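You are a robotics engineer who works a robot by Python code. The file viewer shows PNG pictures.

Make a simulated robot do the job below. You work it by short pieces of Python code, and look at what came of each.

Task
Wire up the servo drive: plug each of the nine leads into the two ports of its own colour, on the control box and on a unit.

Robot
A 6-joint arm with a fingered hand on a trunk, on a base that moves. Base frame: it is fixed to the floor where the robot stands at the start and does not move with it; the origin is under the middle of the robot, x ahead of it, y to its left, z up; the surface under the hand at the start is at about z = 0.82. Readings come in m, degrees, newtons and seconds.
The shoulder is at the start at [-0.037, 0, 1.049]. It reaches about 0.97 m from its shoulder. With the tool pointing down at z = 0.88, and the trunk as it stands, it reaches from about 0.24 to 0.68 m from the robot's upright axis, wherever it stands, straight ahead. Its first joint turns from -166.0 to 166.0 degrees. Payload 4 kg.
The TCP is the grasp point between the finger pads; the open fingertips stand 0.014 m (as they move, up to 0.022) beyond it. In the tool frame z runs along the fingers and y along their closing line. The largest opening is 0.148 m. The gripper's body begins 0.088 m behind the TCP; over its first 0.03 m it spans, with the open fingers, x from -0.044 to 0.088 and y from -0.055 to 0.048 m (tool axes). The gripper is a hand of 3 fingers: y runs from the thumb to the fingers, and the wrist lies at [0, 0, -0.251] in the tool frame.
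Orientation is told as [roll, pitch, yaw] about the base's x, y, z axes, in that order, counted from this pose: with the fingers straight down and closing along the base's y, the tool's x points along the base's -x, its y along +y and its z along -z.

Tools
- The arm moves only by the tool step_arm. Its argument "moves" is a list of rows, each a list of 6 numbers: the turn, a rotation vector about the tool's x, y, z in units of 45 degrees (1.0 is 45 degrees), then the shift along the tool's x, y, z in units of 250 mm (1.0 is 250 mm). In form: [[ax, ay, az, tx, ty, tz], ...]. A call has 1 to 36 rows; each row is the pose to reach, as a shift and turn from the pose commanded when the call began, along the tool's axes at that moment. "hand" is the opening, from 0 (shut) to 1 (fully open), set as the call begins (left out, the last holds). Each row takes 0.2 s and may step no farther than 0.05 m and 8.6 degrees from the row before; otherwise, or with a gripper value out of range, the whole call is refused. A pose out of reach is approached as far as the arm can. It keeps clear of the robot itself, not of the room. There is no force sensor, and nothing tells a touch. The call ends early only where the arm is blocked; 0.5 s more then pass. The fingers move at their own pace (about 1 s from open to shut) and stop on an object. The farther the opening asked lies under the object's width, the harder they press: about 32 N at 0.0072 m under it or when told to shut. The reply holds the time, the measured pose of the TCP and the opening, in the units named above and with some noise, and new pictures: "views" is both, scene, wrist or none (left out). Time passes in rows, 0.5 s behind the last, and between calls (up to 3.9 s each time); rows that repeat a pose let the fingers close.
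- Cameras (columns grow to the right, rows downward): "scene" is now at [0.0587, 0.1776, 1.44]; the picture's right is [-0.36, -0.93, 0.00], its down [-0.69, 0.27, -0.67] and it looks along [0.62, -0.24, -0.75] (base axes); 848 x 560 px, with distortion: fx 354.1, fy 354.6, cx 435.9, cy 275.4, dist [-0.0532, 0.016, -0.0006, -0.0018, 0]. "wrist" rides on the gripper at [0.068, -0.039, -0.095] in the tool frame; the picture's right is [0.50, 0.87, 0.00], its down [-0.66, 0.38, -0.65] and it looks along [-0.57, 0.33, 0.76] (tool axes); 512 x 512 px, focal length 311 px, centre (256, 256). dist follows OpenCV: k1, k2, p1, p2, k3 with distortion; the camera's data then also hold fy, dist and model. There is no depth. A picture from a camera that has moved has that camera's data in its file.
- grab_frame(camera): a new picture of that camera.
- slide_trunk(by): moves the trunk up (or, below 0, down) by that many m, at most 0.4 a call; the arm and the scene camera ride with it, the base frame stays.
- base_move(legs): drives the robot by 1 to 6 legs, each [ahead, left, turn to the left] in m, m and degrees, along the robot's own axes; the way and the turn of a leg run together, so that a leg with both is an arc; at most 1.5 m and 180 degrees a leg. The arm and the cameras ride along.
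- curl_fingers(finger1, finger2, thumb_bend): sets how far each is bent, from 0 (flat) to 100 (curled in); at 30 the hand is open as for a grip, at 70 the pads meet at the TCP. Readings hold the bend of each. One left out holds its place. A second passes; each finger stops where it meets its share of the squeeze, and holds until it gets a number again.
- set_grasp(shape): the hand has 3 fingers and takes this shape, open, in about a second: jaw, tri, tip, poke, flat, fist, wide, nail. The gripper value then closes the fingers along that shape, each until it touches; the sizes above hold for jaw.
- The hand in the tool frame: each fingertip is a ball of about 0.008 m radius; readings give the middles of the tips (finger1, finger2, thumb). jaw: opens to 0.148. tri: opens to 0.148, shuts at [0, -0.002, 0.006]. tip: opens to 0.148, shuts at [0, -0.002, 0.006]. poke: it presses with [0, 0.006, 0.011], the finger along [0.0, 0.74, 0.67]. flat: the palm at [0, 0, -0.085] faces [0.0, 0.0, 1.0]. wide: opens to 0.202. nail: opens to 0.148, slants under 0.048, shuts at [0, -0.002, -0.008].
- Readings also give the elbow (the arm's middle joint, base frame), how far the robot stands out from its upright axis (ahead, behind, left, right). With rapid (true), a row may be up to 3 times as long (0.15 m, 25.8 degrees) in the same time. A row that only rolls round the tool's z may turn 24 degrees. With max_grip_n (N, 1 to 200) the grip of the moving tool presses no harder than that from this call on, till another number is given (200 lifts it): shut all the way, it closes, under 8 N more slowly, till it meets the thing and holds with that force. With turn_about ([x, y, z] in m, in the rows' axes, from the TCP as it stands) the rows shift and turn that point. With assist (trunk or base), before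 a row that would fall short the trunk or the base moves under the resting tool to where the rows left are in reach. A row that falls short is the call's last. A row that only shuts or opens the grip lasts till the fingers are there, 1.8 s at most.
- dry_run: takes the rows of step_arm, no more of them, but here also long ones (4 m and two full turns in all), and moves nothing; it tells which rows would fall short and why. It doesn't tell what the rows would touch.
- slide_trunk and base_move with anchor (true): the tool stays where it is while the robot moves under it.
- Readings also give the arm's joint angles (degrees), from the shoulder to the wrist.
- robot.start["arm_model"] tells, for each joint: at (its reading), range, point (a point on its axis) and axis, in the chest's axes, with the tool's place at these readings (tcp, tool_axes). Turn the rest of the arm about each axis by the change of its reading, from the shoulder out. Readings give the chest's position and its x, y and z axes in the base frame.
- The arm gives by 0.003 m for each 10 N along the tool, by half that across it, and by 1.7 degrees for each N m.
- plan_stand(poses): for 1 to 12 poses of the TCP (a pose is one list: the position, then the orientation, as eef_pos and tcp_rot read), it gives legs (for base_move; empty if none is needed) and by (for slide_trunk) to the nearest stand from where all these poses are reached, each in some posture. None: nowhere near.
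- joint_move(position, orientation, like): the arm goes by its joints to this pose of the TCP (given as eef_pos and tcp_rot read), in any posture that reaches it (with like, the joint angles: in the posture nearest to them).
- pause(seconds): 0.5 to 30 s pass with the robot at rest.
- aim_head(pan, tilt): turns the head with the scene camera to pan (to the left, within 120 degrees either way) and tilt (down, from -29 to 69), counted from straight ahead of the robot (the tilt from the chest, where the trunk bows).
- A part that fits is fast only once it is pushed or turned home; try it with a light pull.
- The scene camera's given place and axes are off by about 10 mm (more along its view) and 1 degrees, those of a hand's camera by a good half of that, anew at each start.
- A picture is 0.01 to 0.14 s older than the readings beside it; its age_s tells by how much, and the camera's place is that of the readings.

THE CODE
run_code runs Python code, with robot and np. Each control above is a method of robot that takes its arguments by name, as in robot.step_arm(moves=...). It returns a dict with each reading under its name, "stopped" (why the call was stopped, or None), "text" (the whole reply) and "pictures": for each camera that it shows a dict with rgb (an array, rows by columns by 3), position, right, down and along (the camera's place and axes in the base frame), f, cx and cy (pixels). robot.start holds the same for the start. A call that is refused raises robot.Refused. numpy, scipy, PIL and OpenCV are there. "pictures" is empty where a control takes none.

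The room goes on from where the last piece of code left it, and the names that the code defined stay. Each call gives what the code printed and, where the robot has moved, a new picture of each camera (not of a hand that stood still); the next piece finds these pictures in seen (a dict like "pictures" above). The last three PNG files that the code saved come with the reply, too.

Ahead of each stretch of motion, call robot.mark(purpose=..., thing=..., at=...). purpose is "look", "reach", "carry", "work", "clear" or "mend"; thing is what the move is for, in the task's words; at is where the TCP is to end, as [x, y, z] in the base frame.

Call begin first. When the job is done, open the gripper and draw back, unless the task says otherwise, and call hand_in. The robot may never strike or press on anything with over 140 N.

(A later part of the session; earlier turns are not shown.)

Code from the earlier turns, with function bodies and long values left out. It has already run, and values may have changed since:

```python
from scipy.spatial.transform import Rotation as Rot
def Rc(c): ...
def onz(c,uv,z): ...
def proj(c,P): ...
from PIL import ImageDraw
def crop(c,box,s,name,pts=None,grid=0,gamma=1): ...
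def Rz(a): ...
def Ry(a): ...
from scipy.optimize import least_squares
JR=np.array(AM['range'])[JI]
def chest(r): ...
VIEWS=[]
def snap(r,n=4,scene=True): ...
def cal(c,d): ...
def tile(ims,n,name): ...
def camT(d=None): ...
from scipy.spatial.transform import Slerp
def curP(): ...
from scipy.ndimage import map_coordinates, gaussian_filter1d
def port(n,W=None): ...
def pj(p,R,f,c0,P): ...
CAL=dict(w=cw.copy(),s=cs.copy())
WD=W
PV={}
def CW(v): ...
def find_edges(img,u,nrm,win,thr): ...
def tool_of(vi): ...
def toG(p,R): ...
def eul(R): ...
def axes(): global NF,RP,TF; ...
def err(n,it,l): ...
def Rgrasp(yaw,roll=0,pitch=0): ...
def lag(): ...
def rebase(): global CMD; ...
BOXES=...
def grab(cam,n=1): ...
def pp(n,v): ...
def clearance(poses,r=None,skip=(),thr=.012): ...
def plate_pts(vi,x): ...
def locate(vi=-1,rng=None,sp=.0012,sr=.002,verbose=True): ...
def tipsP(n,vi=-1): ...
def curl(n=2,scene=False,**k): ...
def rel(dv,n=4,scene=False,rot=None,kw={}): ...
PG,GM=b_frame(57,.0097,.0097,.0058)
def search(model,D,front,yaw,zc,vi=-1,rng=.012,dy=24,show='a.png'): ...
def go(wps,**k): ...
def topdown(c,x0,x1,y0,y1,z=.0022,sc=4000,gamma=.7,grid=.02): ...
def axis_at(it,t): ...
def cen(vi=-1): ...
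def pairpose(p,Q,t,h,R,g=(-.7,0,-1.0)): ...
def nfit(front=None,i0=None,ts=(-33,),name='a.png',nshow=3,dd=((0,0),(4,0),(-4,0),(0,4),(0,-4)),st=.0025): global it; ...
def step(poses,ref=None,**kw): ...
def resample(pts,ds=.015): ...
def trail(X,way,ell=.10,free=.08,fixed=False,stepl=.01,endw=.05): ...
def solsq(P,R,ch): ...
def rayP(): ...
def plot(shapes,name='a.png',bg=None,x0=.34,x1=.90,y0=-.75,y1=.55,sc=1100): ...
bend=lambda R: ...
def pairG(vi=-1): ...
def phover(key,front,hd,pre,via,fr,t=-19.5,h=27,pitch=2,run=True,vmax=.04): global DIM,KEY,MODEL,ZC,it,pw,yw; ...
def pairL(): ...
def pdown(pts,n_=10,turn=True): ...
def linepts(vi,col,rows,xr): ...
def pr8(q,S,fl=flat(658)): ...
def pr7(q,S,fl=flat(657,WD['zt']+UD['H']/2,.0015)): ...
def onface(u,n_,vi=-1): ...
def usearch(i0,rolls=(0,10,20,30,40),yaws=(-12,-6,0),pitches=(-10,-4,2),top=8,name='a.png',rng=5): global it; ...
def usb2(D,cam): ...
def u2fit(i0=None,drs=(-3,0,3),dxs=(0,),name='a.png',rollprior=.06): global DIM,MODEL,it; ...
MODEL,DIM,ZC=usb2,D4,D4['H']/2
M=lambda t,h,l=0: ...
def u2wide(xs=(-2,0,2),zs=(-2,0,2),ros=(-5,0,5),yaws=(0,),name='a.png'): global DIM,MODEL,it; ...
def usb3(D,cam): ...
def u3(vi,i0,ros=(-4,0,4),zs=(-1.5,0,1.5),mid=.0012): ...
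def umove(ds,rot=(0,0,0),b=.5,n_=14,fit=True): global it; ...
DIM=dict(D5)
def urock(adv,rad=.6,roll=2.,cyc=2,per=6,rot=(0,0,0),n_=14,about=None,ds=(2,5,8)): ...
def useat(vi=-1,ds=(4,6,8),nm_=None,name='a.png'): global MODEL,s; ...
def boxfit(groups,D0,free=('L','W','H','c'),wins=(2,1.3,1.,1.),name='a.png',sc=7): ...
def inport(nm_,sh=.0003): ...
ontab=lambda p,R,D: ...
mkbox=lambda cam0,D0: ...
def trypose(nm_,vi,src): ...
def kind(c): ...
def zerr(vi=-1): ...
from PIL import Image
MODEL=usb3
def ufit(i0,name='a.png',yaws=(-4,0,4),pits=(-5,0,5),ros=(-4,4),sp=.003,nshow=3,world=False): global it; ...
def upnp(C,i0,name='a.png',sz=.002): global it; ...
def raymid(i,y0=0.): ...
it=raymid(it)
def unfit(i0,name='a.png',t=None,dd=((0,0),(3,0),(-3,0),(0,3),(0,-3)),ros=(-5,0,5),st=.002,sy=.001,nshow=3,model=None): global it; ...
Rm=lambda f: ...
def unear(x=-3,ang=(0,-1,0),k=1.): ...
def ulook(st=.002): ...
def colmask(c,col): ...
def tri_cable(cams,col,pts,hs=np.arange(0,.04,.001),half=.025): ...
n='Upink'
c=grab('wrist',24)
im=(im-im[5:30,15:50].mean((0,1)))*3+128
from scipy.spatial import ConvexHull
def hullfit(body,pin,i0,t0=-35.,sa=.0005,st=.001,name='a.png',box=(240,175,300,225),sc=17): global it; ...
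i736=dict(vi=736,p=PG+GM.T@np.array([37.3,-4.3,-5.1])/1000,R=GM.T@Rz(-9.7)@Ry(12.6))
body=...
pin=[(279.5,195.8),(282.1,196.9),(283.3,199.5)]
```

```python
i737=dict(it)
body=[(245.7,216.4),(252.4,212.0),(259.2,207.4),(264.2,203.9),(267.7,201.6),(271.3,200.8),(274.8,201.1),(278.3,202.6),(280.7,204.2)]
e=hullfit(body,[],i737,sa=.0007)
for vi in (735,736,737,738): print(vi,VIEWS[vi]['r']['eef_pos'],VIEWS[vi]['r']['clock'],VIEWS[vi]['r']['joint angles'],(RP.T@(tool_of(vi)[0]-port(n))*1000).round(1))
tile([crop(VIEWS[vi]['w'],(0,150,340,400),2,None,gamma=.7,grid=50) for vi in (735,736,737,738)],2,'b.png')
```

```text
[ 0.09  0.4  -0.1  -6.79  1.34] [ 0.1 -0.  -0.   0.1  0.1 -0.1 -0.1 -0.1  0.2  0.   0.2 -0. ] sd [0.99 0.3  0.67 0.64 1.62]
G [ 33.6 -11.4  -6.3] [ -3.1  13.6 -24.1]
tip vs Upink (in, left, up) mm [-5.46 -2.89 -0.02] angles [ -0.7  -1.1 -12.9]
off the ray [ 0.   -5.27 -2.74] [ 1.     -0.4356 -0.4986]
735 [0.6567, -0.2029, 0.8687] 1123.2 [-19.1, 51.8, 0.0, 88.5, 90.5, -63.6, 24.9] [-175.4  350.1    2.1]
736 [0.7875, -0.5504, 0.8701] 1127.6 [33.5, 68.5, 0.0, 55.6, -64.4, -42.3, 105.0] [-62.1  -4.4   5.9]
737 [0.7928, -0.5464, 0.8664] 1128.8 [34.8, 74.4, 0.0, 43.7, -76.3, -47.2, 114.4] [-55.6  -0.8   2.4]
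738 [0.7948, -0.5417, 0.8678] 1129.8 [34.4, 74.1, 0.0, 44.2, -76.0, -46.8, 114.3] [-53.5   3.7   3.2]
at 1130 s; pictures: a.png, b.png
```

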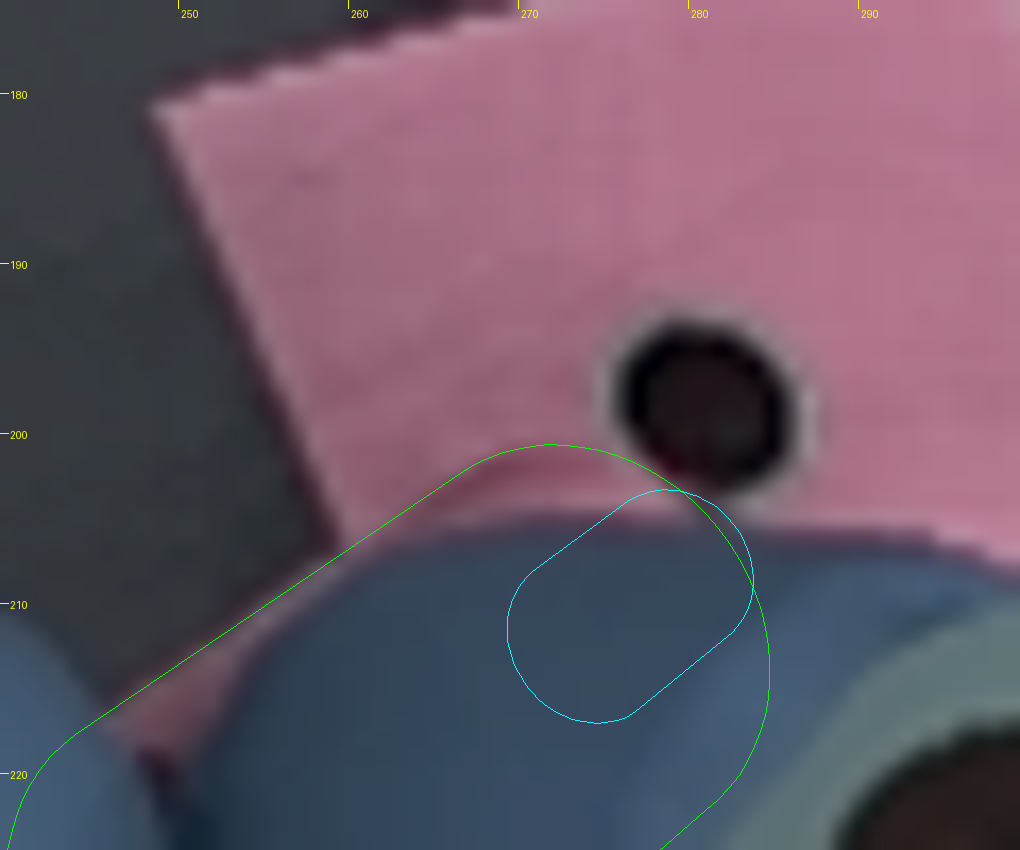

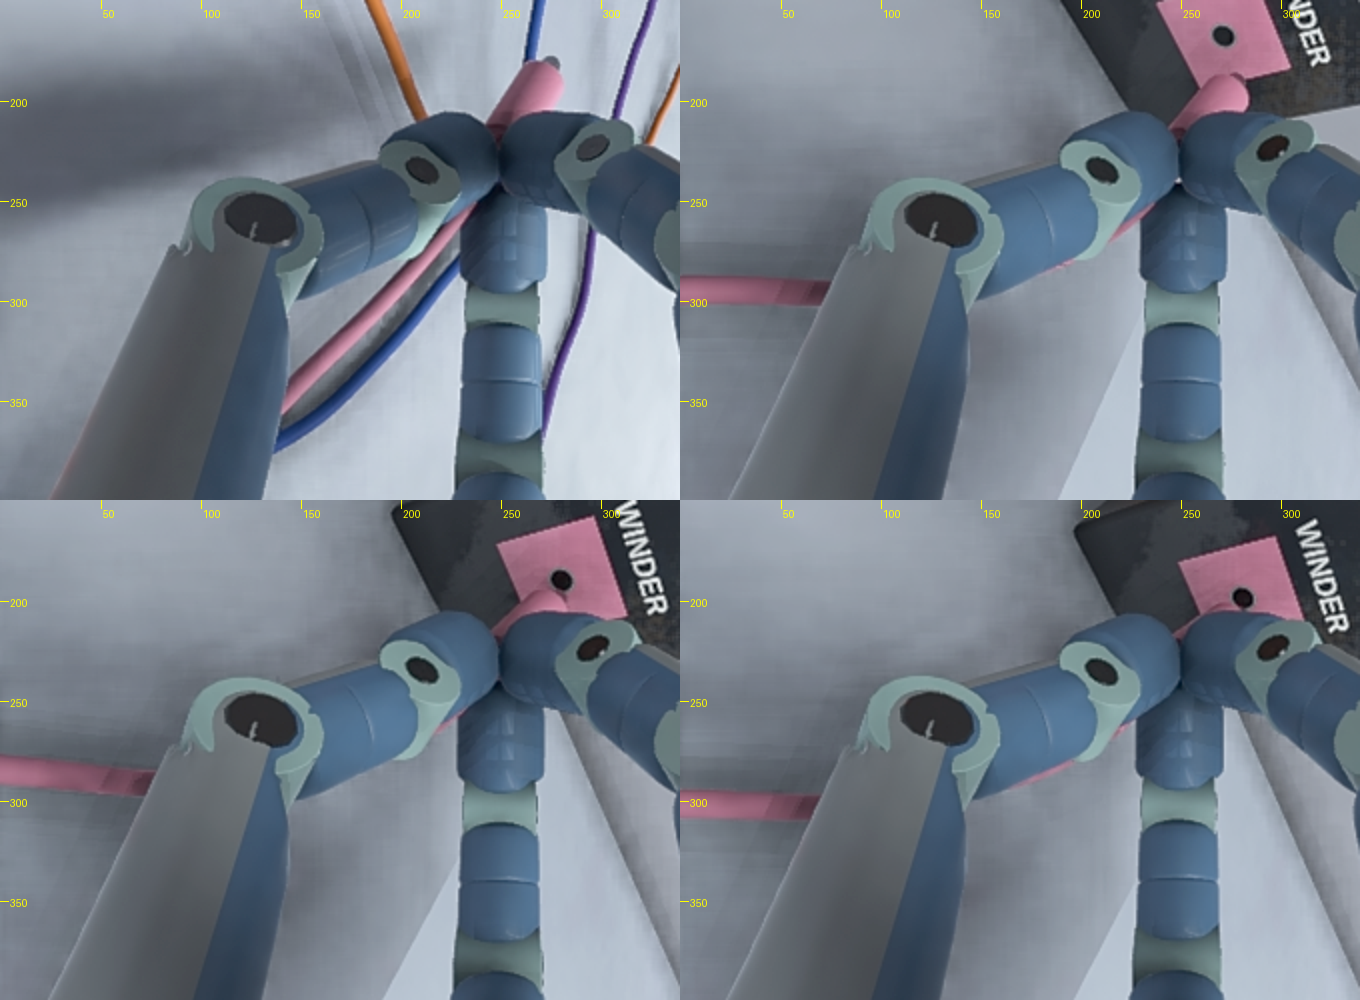

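```python
def plate_solve(nm_,vs,free_size=False):
    DAT=[]
    for vi in vs:
        img=255*(VIEWS[vi]['w']['rgb']/255.)**.7;sm=lambda X:np.stack([map_coordinates(img[...,j],[X[...,1],X[...,0]],order=1,mode='nearest') for j in range(3)],-1)
        P,u,n_,nm,k=plate_pts(vi,PV[vi]);off,mag=find_edges(img,u,n_,2.2,6.);ok=~np.isnan(off);e=u+n_*np.nan_to_num(off)[:,None]
        I,O=sm(e-n_*1.6),sm(e+n_*1.6);ok&=(I.max(1)-O.max(1)>10)&(np.ptp(O,axis=1)<12+.2*O.max(1));DAT.append((vi,P[ok],e[ok],n_[ok],nm[ok]==nm_));print(vi,ok.sum(),(nm[ok]==nm_).sum(),np.round(off[ok&(nm==nm_)],1).tolist(),np.round(off[ok&(nm!=nm_)],1).tolist())
    def f(z):
        r=[]
        for j,(vi,P,e,n_,m) in enumerate(DAT):
            x=z[4+6*j:10+6*j];c=cal(VIEWS[vi]['w'],CAL['w']+x);Q=P.copy();Q[m]=port(nm_)+RP@z[:3]+(P[m]-port(nm_))@Rz(z[3]).T
            r+=[((pj(c['position'],Rc(c),c['f'],256.,Q)-e)*n_).sum(1)/.25,x[:3]/.0012,x[3:]/.002]
        return np.concatenate(r+[z[:3]/.01,[z[3]/5]])
    s=least_squares(f,np.zeros(4+6*len(vs)),x_scale=[.001]*3+[1]+[.001]*6*len(vs),loss='soft_l1');sd=np.sqrt(np.diag(np.linalg.inv(s.jac.T@s.jac)))
    print('plate off',(s.x[:3]*1000).round(2),'yaw',s.x[3].round(2),'sd',(sd[:3]*1000).round(2),sd[3].round(2),'rms',np.sqrt(np.mean(s.fun**2)).round(2),[(s.x[4+6*j:7+6*j]*1000).round(1).tolist() for j in range(len(vs))]);return s.x
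z=plate_solve('Upink',[736,737,738])
Image.fromarray(np.uint8(255*(VIEWS[738]['w']['rgb'][0:270,100:430]/255.)**.6)).resize((1320,1080),Image.BICUBIC).save('a.png')
```

```text
736 44 31 [0.2, 0.2, 0.2, 0.2, 0.3, 0.2, 0.2, 0.3, 0.3, 0.2, 0.3, 0.6, 0.6, 0.6, 0.7, 0.7, 0.0, 0.1, 0.0, 0.0, 0.1, 0.1, 0.0, 0.0, 0.1, 0.0, 0.1, 0.7, 0.7, 0.7, 0.7] [0.0, 0.0, 0.0, 0.1, 0.1, 0.1, 0.1, 0.1, 0.1, 0.1, 0.1, 0.7, 0.7]
737 42 26 [-0.0, 0.0, -0.0, 0.1, 0.0, 0.1, 0.1, 0.1, 0.1, 0.2, 0.2, 0.1, 0.1, 0.1, 0.2, 0.1, 0.1, 0.1, 0.1, 0.1, 0.1, 0.0, 0.7, 0.8, 0.7, 0.7] [-0.0, -0.0, 0.0, 0.0, 0.0, 0.0, 0.1, 0.1, 0.1, 0.1, 0.1, -0.4, -0.4, -0.4, 1.1, 1.1]
738 40 24 [-0.0, -0.0, 0.0, 0.1, 0.1, 0.0, 0.1, 0.1, 0.1, 0.1, 0.1, 0.0, 0.0, 0.1, 0.1, 0.1, 0.1, 0.1, 0.1, 0.1, 0.8, 0.8, 0.8, 0.8] [0.0, 0.0, -0.0, 0.0, 0.0, 0.0, 0.0, 0.0, 0.1, 0.0, 0.1, -0.0, -0.0, -0.0, 0.8, 0.8]
plate off [-0.98  1.05  0.48] yaw -0.15 sd [0.45 0.1  0.24] 0.31 rms 0.27 [[1.2, -0.7, 0.4], [1.6, -0.9, 0.8], [0.9, -0.4, 1.4]]
at 1130 s; pictures: a.png
```

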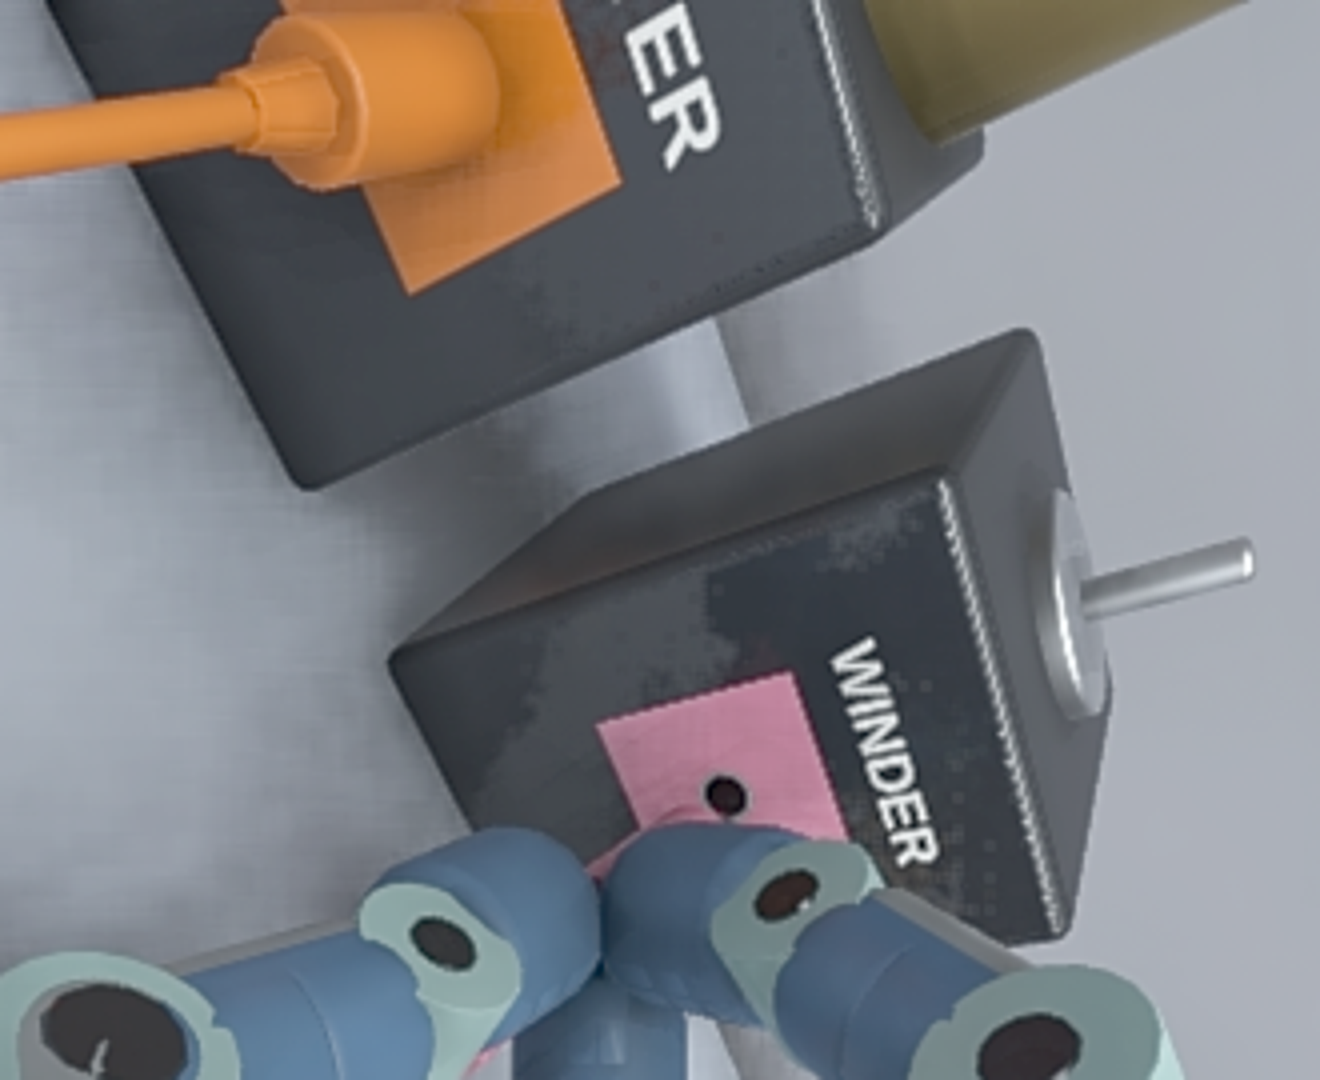

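```python
WD['s']['Upink']+=.0006
robot.mark(purpose='mend',thing='pink lead plug',at=[float(x) for x in pp(n,(-50,-6,-5))])
c=cen();P,R=curP();C=pp(n,tuple(c));ps=[]
for f in (.12,.38,.68,.92,1):
    T=Rot.from_rotvec(RP@np.array([0,1.5*f,-10*f]),degrees=True).as_matrix();ps.append((C+T@(P-C)+RP@np.array([-.2*f,-12*f,-3.6*f])/1000,T@R))
clearance(ps);r=step(ps);snap(r,20,False);locate();print(cen(),lag(),r['bend'],eul(RP.T@curP()[1]@GM.T))
crop(CW(VIEWS[-1]),(235,160,305,225),14,None,gamma=.8,grid=10).save('b.png')
```

```text
clearance mm: {}
locate 739 {'Uorange': 9, 'Upink': 32} [ 1.16 -0.54  1.23] [0.03 0.04 0.02] 0.08
[-41.3  -6.9  -2.7] [ 5.4  1.5 -0.6] [69.0, 70.0, 70.0] [ -3.5 -13.2   1.7]
at 1131 s; pictures: scene, wrist, b.png
```

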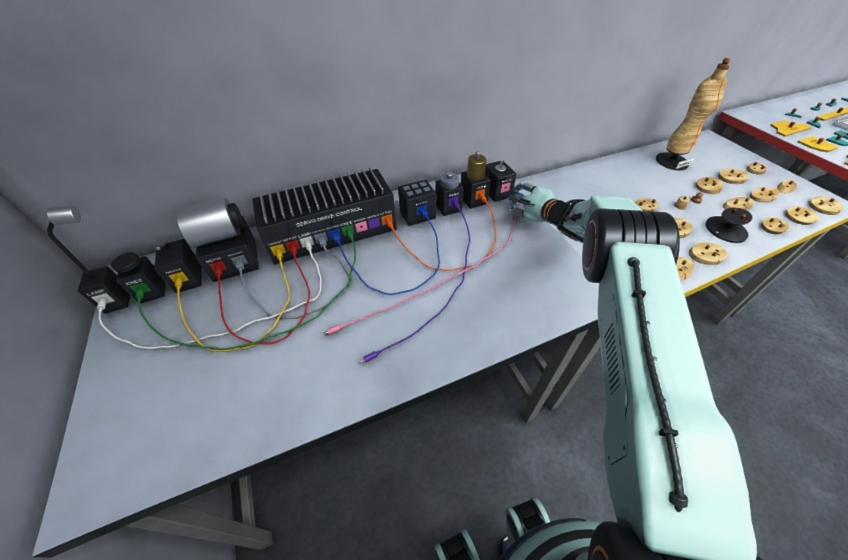

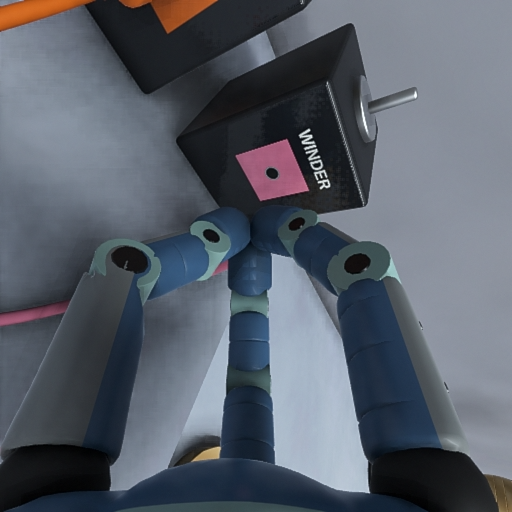

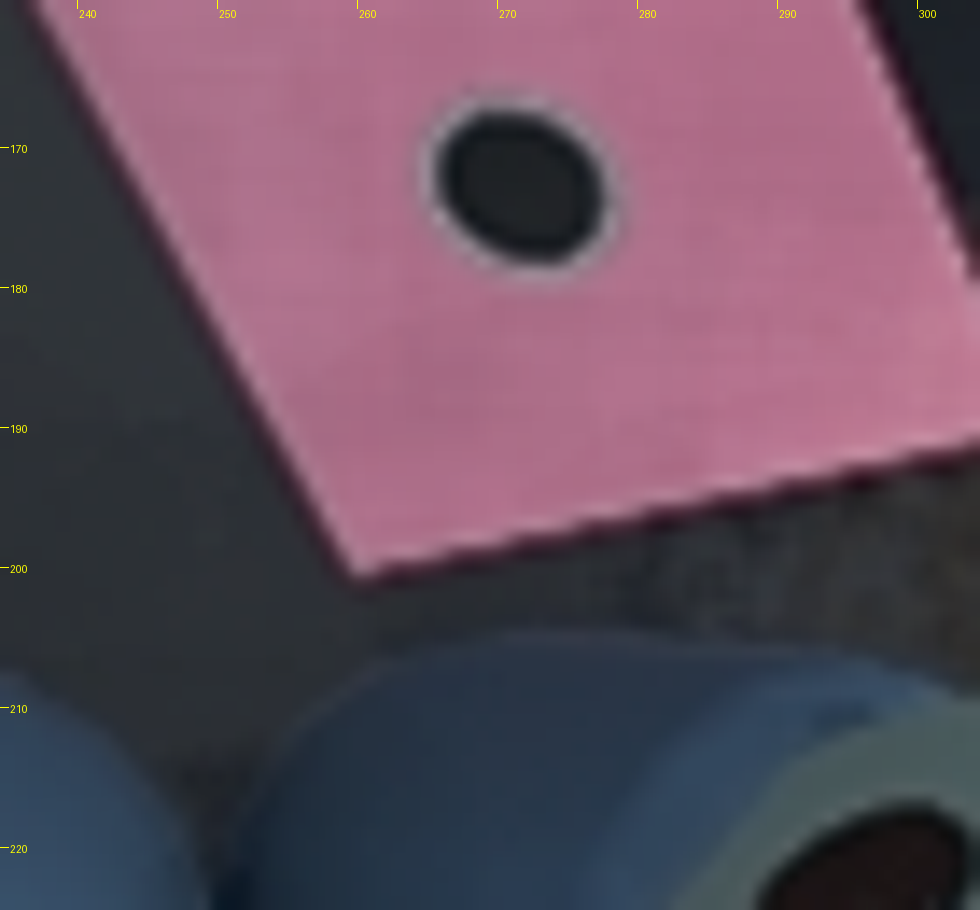

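```python
cs=cal(grab('scene',24),CAL['s']);u=proj(cs,pp(n,(-30,0,0)));crop(cs,(u[0]-35,u[1]-30,u[0]+35,u[1]+40),14,None,gamma=.7,grid=10).save('a.png')
crop(CW(VIEWS[-1]),(150,180,350,330),6,None,gamma=.5,grid=20).save('b.png');print(VIEWS[-1]['r']['fingertips'],tipsP(n))
```

```text
[[0.0075, 0.0042, 0.0067], [-0.0084, 0.004, 0.0058], [0.0, -0.0089, 0.0064]] [[-37.8  -6.3   5.6]
 [-43.3 -14.9  -6.6]
 [-42.7   0.5  -7. ]]
at 1131 s; pictures: a.png, b.png
```

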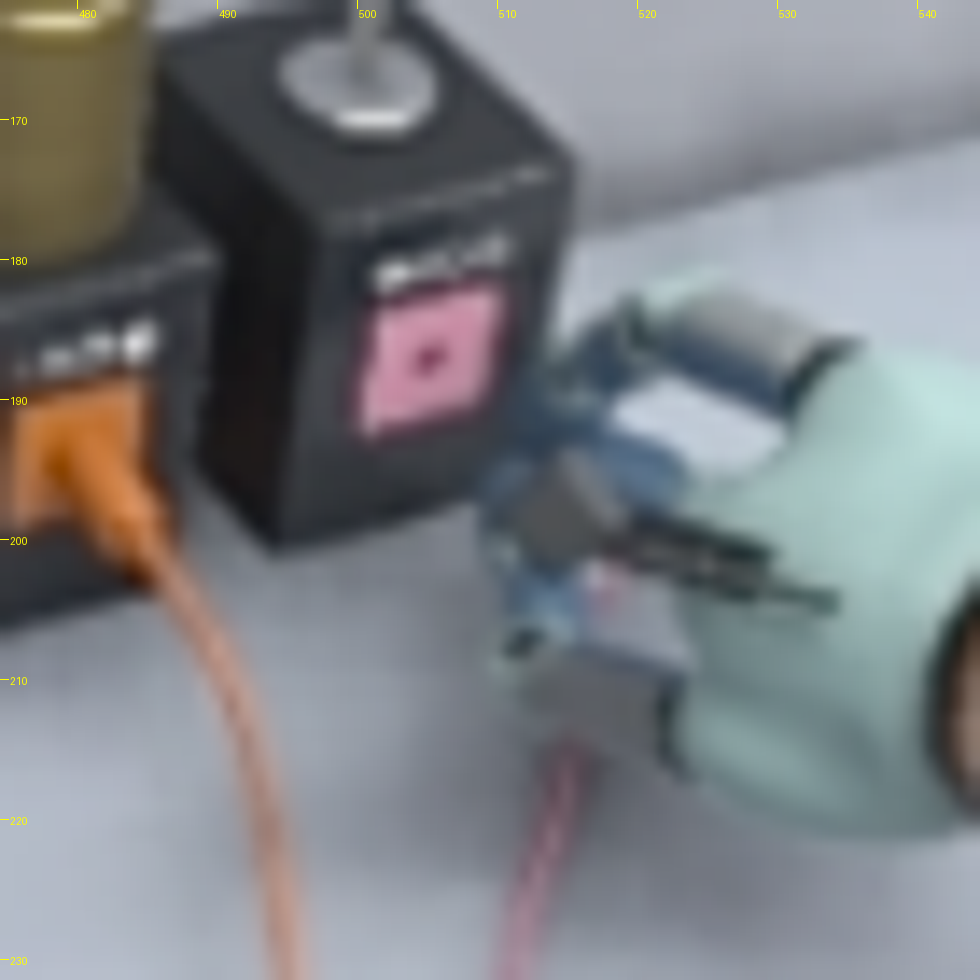

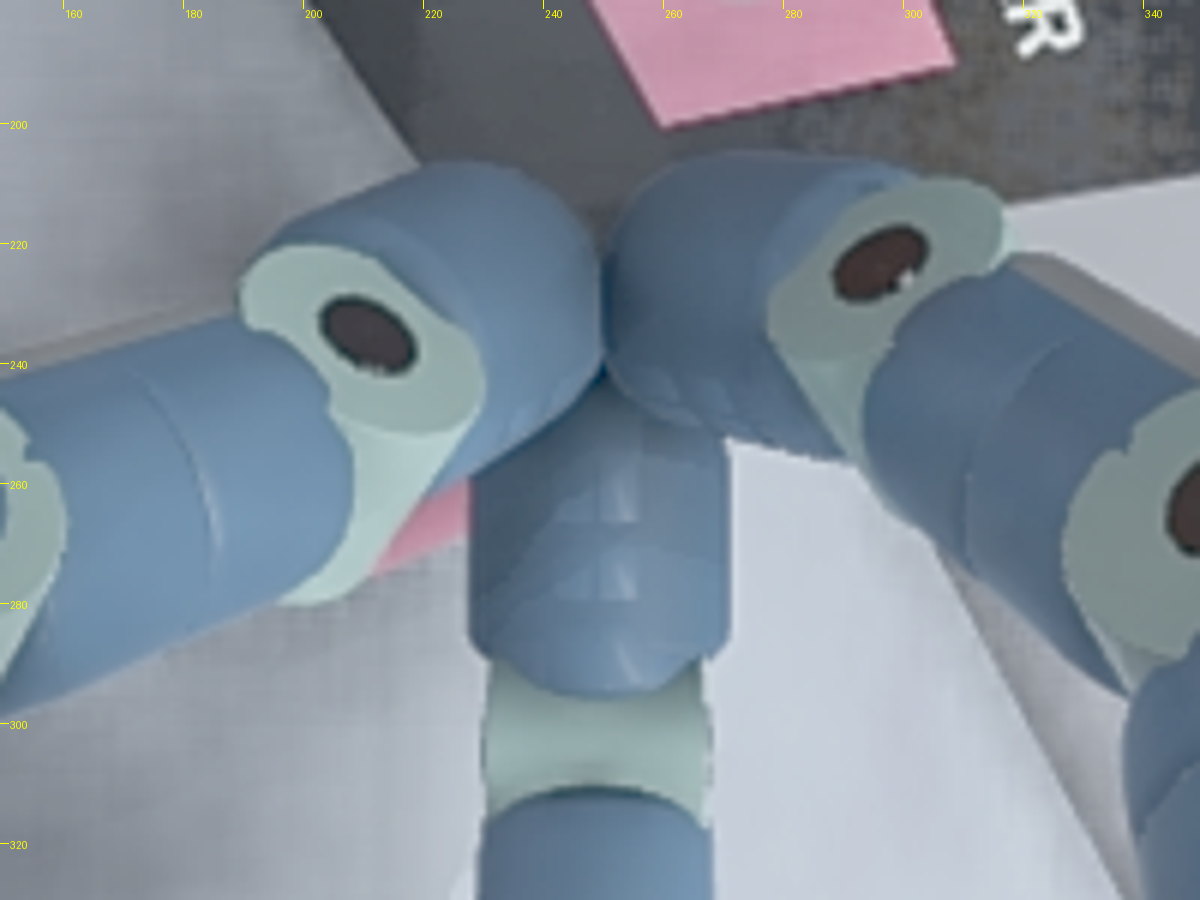

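```python
c=CW(VIEWS[-1])
for z in (.002,.0065): print(z,onz(c,np.array([(0,320.),(35,314),(70,307),(214,270),(227,264)]),WD['zt']+z).round(4).tolist(),onz(cs,np.array([(511,231.),(515.5,215),(517.5,204)]),WD['zt']+z).round(4).tolist())
topdown(cs,.56,.88,-.66,-.30,z=.003,sc=2600,grid=.02).save('a.png');topdown(c,.66,.86,-.66,-.42,z=.003,sc=4000,grid=.02).save('b.png');print(c['position'])
```

```text
0.002 [[0.7368, -0.5138, 0.823], [0.7436, -0.5202, 0.823], [0.752, -0.5275, 0.823], [0.8163, -0.5772, 0.823], [0.8275, -0.5838, 0.823]] [[0.7123, -0.4929, 0.823], [0.7686, -0.5397, 0.823], [0.8117, -0.5715, 0.823]]
0.0065 [[0.736, -0.5125, 0.8275], [0.7425, -0.5186, 0.8275], [0.7506, -0.5256, 0.8275], [0.8124, -0.5734, 0.8275], [0.8232, -0.5798, 0.8275]] [[0.7081, -0.4897, 0.8275], [0.764, -0.5361, 0.8275], [0.8068, -0.5678, 0.8275]]
[ 0.7161 -0.4802  0.9394]
at 1131 s; pictures: a.png, b.png
```

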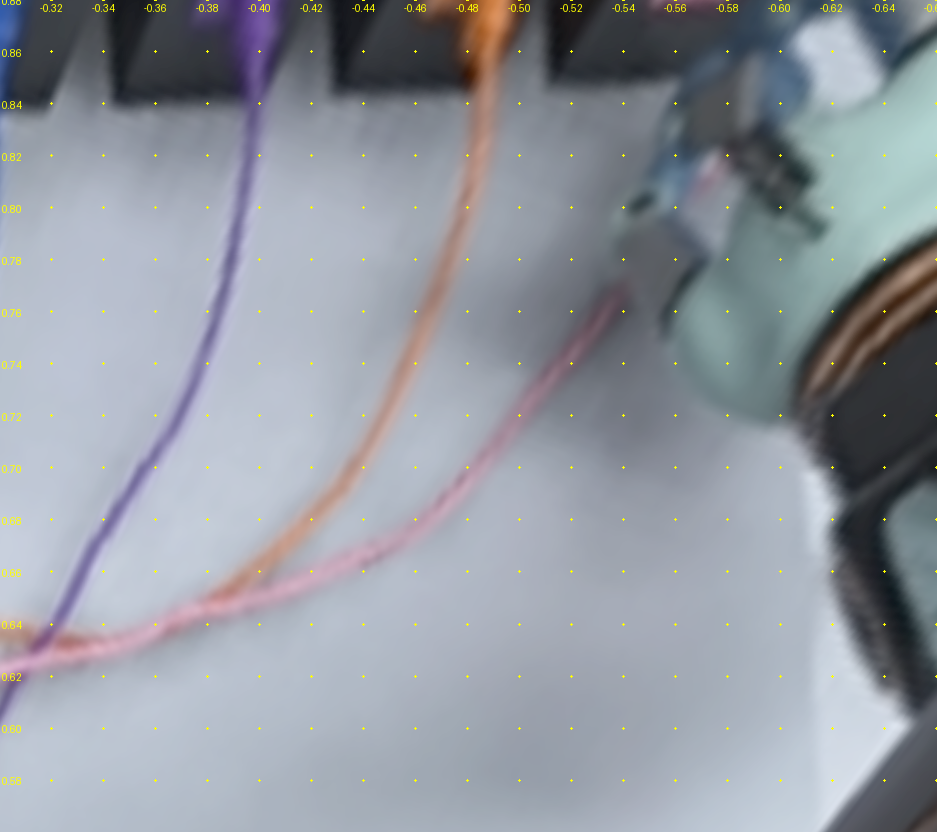

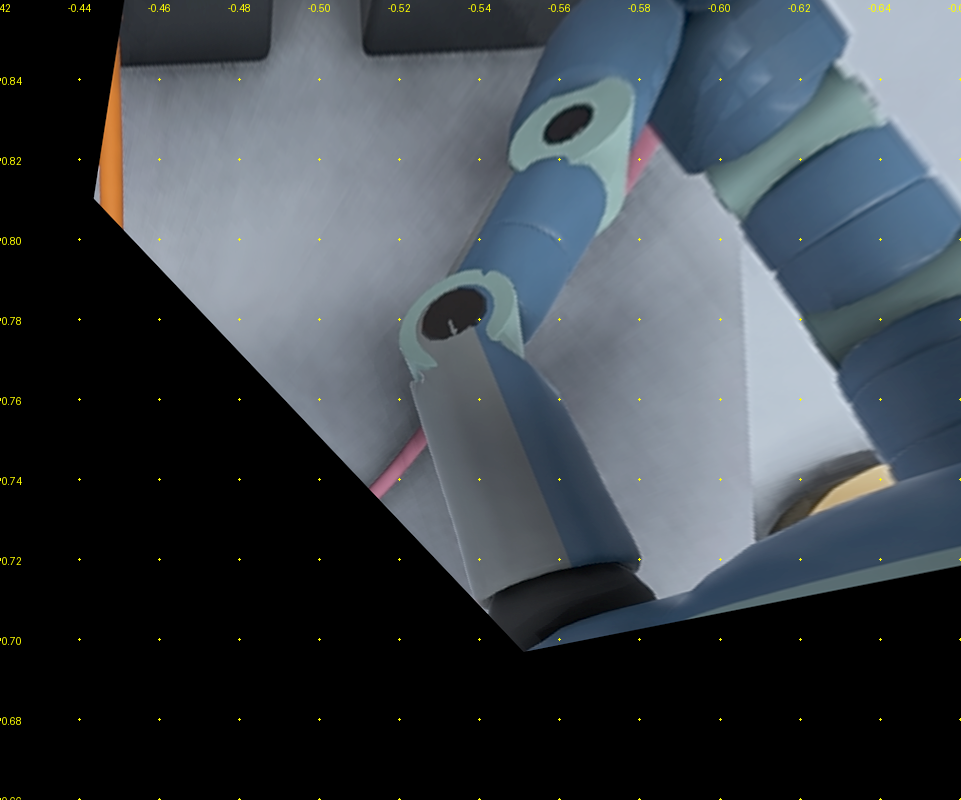

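```python
pts=np.array([(.817,-.571),(.79,-.553),(.765,-.537),(.715,-.495),(.678,-.465),(.662,-.43),(.648,-.385),(.634,-.34),(.624,-.30),(.597,-.2),(.582,-.1),(.574,0),(.569,.022)])
X=resample(pts);print(np.linalg.norm(np.diff(X,axis=0),axis=1).sum())
ways=[[(.70,-.54),(.58,-.47),(.54,-.39),(.58,-.36),(.64,-.35)],[(.72,-.50),(.66,-.42),(.64,-.35)],[(.70,-.55),(.56,-.52),(.50,-.44),(.56,-.39),(.645,-.365)],[(.70,-.52),(.62,-.42),(.60,-.30),(.673,-.232)]]
S=[X]
for w in ways:
    o=trail(X,w,ell=.11,free=.06);print([round(a) for a,_ in o]);S.append(o[-1][1])
plot(S,'b.png',bg=cs,x0=.36,x1=.90,y0=-.68,y1=.25,sc=1250)
```

```text
0.6771587444128255
[12, 34, 72, 56, 39]
[34, 76, 89]
[6, -1, 15, 26, 27]
[23, 76, 93, 71]
at 1131 s; pictures: b.png
```

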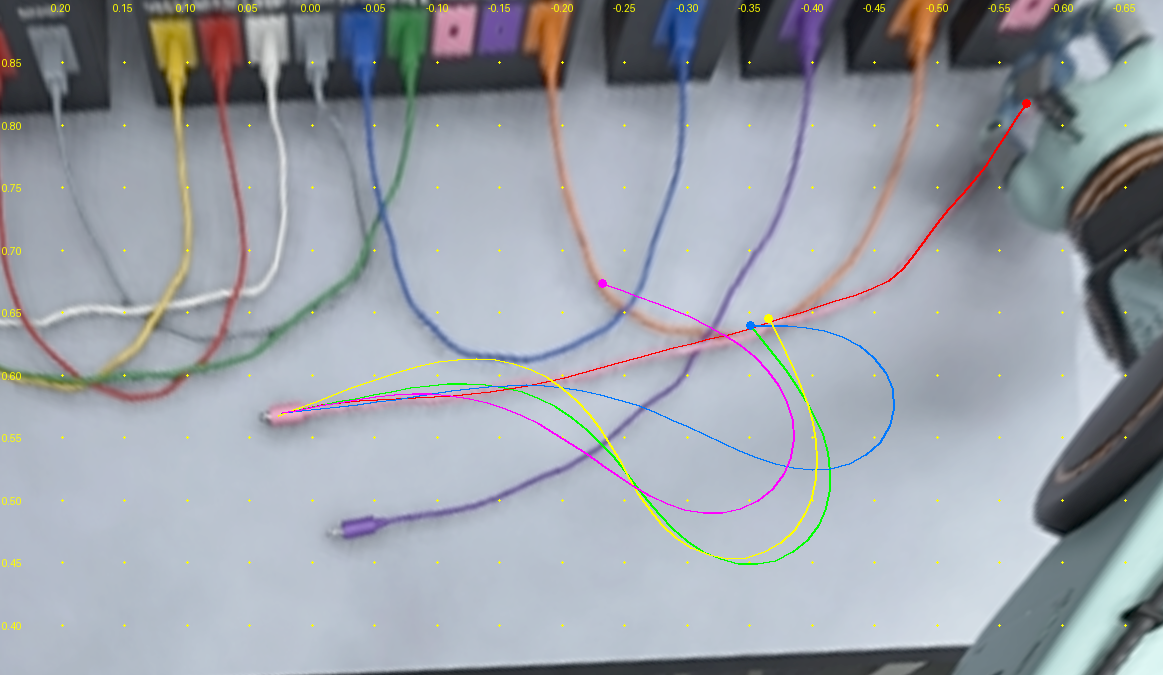

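```python
ways=[[(.76,-.56),(.70,-.535),(.655,-.49),(.645,-.445),(.672,-.406)],[(.76,-.55),(.70,-.50),(.672,-.406)],[(.76,-.56),(.68,-.54),(.62,-.50),(.62,-.45),(.672,-.406)]]
S=[X]
for w in ways:
    for ell in (.11,.16,.08):
        o=trail(X,w,ell=ell,free=.06);print(ell,[round(a) for a,_ in o],o[-1][1][-1].round(3))
        if ell==.11 or w is ways[2]: S.append(o[-1][1])
plot(S,'b.png',bg=cs,x0=.36,x1=.90,y0=-.68,y1=.25,sc=1250)
ch=chest(VIEWS[-1]['r'])
for P,R in ((np.array([.815,-.57,.83]),Rgrasp(-30,0,0)),(np.array([.815,-.57,.85]),Rgrasp(-30,0,-3)),(np.array([.672,-.406,.835]),Rgrasp(45,0,0)),(np.array([.65,-.425,.83]),Rgrasp(55,0,3))):
    print([q.round(0).tolist() for q in solsq(P,R,ch)]);clearance([(P,R)],thr=.02)
print(BOXES,JR)
```

```text
0.11 [-2, 15, 37, 55, 51] [0.57  0.024]
0.16 [-29, -20, -4, 13, 16] [0.589 0.071]
0.08 [11, 33, 67, 80, 70] [0.57  0.023]
0.11 [4, 34, 71] [0.57  0.024]
0.16 [-23, -1, 32] [0.581 0.056]
0.08 [18, 61, 92] [0.57  0.023]
0.11 [-2, 11, 26, 45, 39] [0.569 0.025]
0.16 [-29, -25, -15, 6, 7] [0.596 0.081]
0.08 [11, 27, 48, 65, 54] [0.57  0.023]
[[23.0, 69.0, 49.0, 64.0, -5.0, 4.0]]
clearance mm: {'table': (0.6, 'f2tip', 0)}
[[23.0, 67.0, 47.0, -43.0, 6.0, 110.0], [23.0, 67.0, 47.0, 137.0, -6.0, -70.0]]
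clearance mm: {'unit': (19.7, 'f1tip', 0)}
[[34.0, 60.0, 69.0, -103.0, -63.0, 110.0], [34.0, 60.0, 69.0, 77.0, 63.0, -70.0]]
clearance mm: {'table': (5.6, 'f2tip', 0)}
[[37.0, 67.0, 57.0, -110.0, -76.0, 111.0], [37.0, 67.0, 57.0, 70.0, 76.0, -69.0]]
clearance mm: {'table': (-0.1, 'f2dip', 0)}
[((0, 0.455, 0), (0.12, 0.505, 0.083)), ((0, 0.383, 0), (0.12, 0.433, 0.083)), ((0, 0.298, 0), (0.12, 0.357, 0.087)), ((0, 0.164, 0), (0.12, 0.272, 0.083)), ((0, -0.2, 0), (0.12, 0.128, 0.116)), ((0, -0.317, 0), (0.12, -0.237, 0.087)), ((0, -0.4, 0), (0.12, -0.345, 0.083)), ((0, -0.485, 0), (0.12, -0.43, 0.083)), ((0, -0.573, 0), (0.12, -0.515, 0.085)), ((0.004, 0.383, 0), (0.06, 0.433, 0.115)), ((0.005, 0.32, 0), (0.05, 0.335, 0.135)), ((0.005, -0.18, 0), (0.15, 0.115, 0.137)), ((0.006, -0.398, 0), (0.06, -0.347, 0.112)), ((0.008, -0.48, 0), (0.06, -0.435, 0.17)), ((0.015, -0.56, 0), (0.05, -0.53, 0.115)), ((0.012, 0.4, 0.215), (0.06, 0.46, 0.265)), ((0.03, 0.46, 0), (0.045, 0.485, 0.24))] [[-164.  164.]
 [ -84.  118.]
 [   2.  147.]
 [-164.  164.]
 [-115.  115.]
 [-172.  172.]]
at 1131 s; pictures: b.png
```

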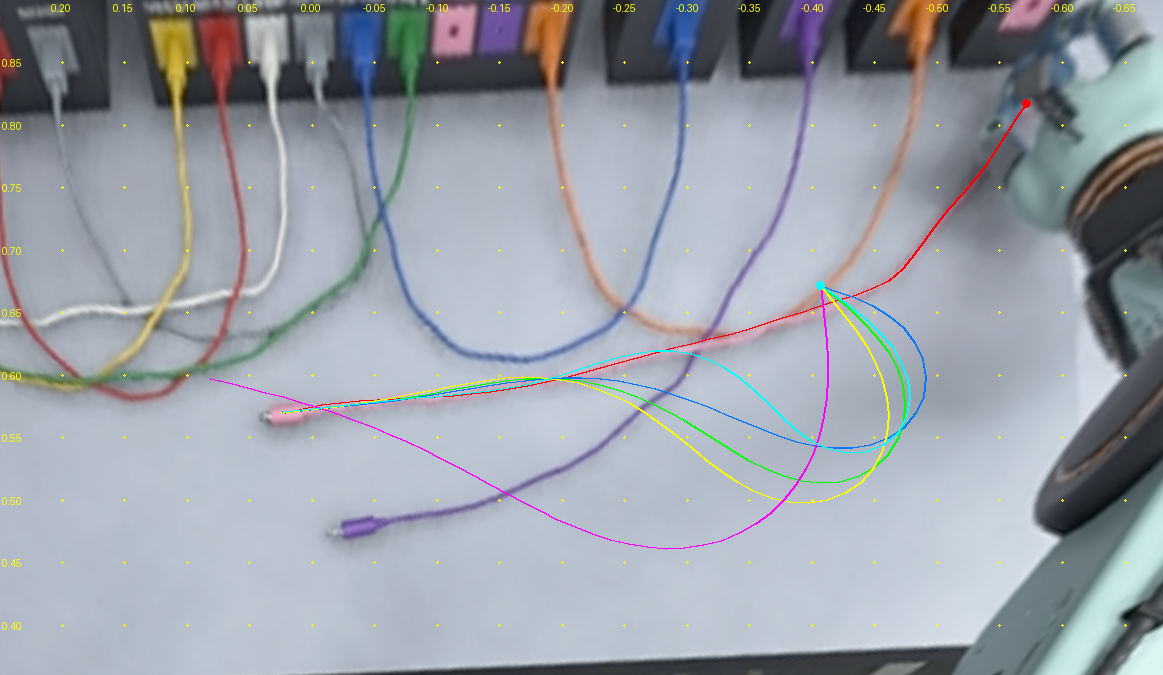

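```python
ACTIVE=[];KEY='pinkR';pw=np.array([.828,-.578,WD['zt']+ZC]);yw=-30.
P1,R1=pairpose(pw,Rz(yw),-19,30,Rgrasp(yw+3,0,3),g=(-2,0,-4));P0,R0=curP();W=[(P0+np.array([-.004,-.004,-.003]),Slerp([0,1],Rot.from_matrix([R0,R1]))(.4).as_matrix()),(P1,R1)]
robot.mark(purpose='mend',thing='pink lead plug',at=[float(x) for x in P1-[0,0,.02]]);rebase();go(W,vmax=.012,wmax=6,n=1,scene=False,usecmd=False,run=False)
```

```text
clearance mm: {}
8 rows; q min [ 24.  64.  53. -63. -37.  55.] max [ 32.  69.  61.  10.  -8. 106.] err 0.0
at 1131 s; pictures: none, as the robot has not moved
```

```python
go(W,vmax=.012,wmax=6,n=1,scene=False,usecmd=False);curl(finger1=62,finger2=62,thumb_bend=62,n=14)
pw,yw,it=search(MODEL,DIM,pw[:2],yw,ZC,rng=.014,dy=20);print(pairL());topdown(CW(VIEWS[-1]),.72,.88,-.64,-.48,z=.005,sc=5500,grid=.01).save('b.png')
```

```text
clearance mm: {}
8 rows; q min [ 24.  64.  53. -63. -37.  55.] max [ 32.  69.  61.  10.  -8. 106.] err 0.0
locate 740 {'Upink': 44} [ 1.8  -0.77 -0.3 ] [0.05 0.01 0.03] 0.07
miss mm [ 0.5 -0.1 -1.7] deg [ 0.1 -0.2  0.1] lag [ 0.5 -0.1 -1.7] bend [69.0, 70.0, 70.0] tips [[8.1, 0.1, 10.8], [-0.2, -7.7, -0.4], [0.7, 7.7, 0.0]]
locate 741 {'Upink': 44} [ 2.29 -0.65  0.14] [0.07 0.02 0.02] 0.05
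bend [62.0, 62.0, 62.0] tips [[15.5, 0.2, 22.7], [-2.7, -18.5, -4.9], [-4.2, 20.2, -5.3]] lag [ 0.1 -0.8 -0.9]
found [ 0.8314 -0.5801  0.8275] -32.4 off guess [ 3.4 -2.1] -2.4 scores [42, 42, 42, 42, 32] med 0.14
[[ -6.499    0.0885  56.8   ]
 [-21.3149 -19.9705  28.1238]
 [-26.3952  18.4539  27.7707]]
at 1134 s; pictures: scene, wrist, a.png, b.png
```

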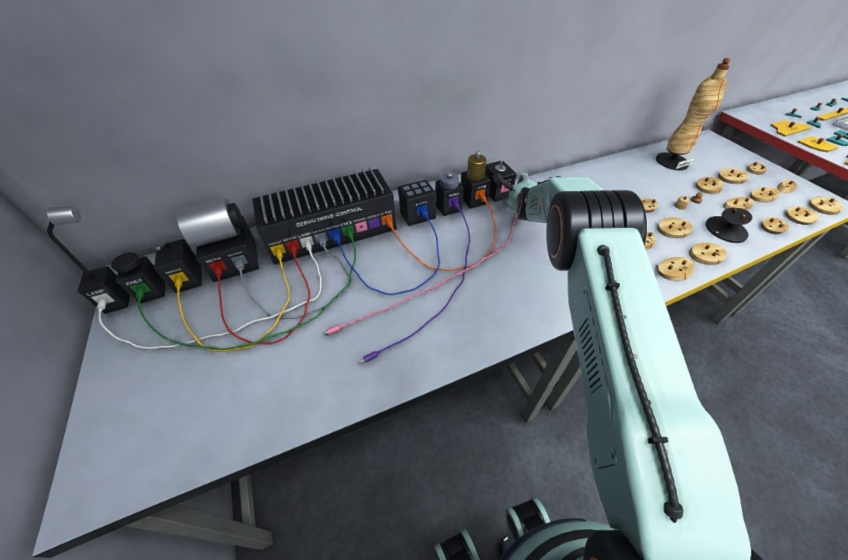

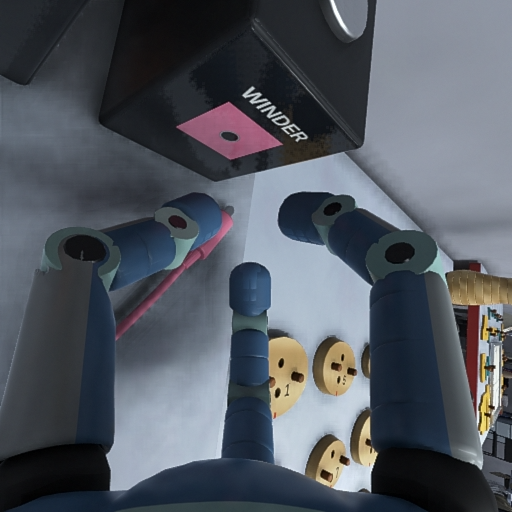

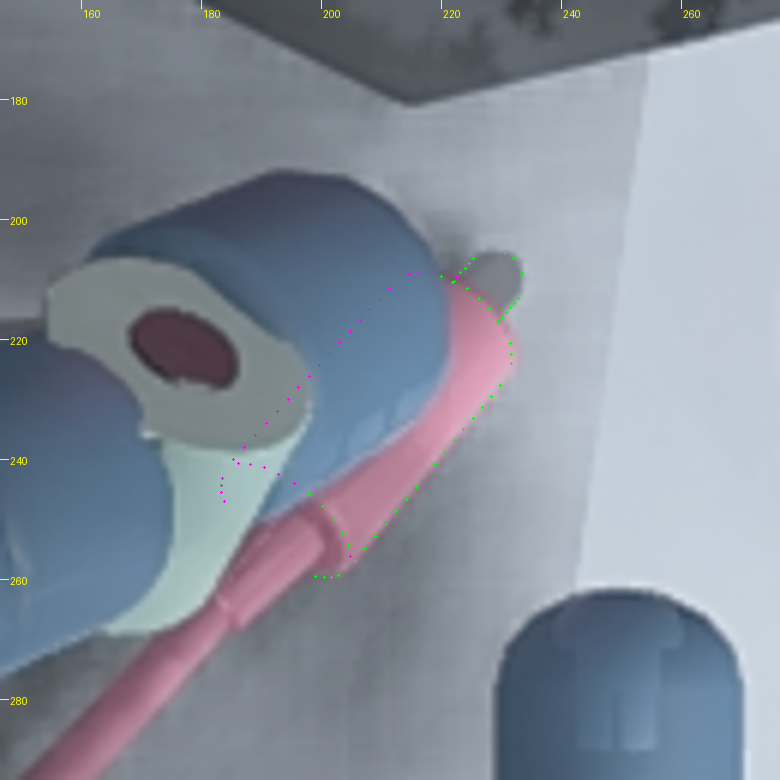

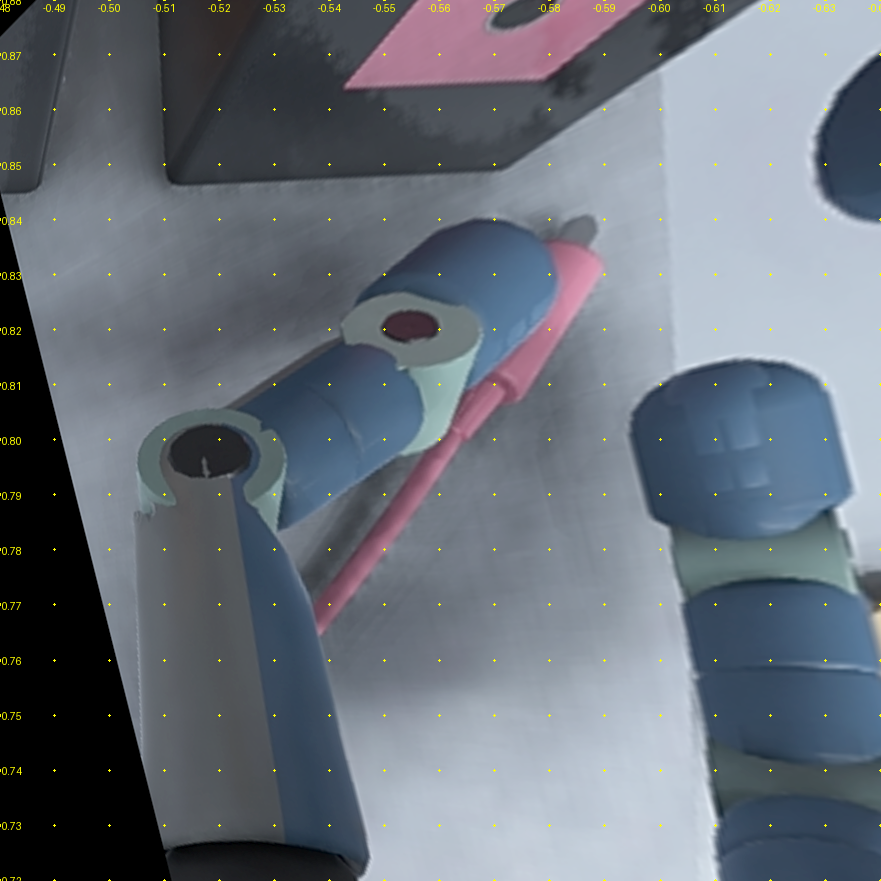

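```python
rebase();P0,R0=curP();R1=Rgrasp(yw+1,0,0);g=np.array([-3.5,0,-5.1]);ps=[]
for f,(t,h) in zip((.3,.7,.95,1),((-22.5,24.5),(-19.5,18),(-17.5,12.5),(-17,10.5))):
    R=Slerp([0,1],Rot.from_matrix([R0,R1]))(f).as_matrix();ps.append((pairpose(pw,Rz(yw),t,h,R,g=g)[0],R))
o=clearance(ps,thr=.02);assert o['unit'][0]>.003
r=step(ps,max_grip_n=8);snap(r,1,False);curl(finger1=62,finger2=64.8,thumb_bend=64.8,n=12);pw,yw,it=search(MODEL,DIM,pw[:2],yw,ZC,rng=.004,dy=8);print(pairL(),VIEWS[-1]['r']['joint angles'])
```

```text
clearance mm: {'unit': (10.7, 'f1tip', 3), 'table': (2.3, 'thtip', 3)}
locate 743 {'Upink': 44} [ 1.43 -2.16  0.61] [0.04 0.03 0.02] 0.05
bend [62.0, 64.0, 64.0] tips [[15.5, 0.2, 22.7], [-2.8, -17.2, -4.5], [-3.1, 16.5, -3.9]] lag [-0.  -1.3 -0.3]
found [ 0.8317 -0.5802  0.8275] -32.0 off guess [ 0.2 -0.1] 0.4 scores [48, 49, 48, 48, 49] med 0.12
[[  2.4893  -0.6167  38.0637]
 [-15.6985 -18.1795  10.8722]
 [-16.3026  15.5323  11.4656]] [22.3, 69.2, 0.0, 46.7, 87.2, -6.0, -19.4]
at 1137 s; pictures: scene, wrist, a.png
```

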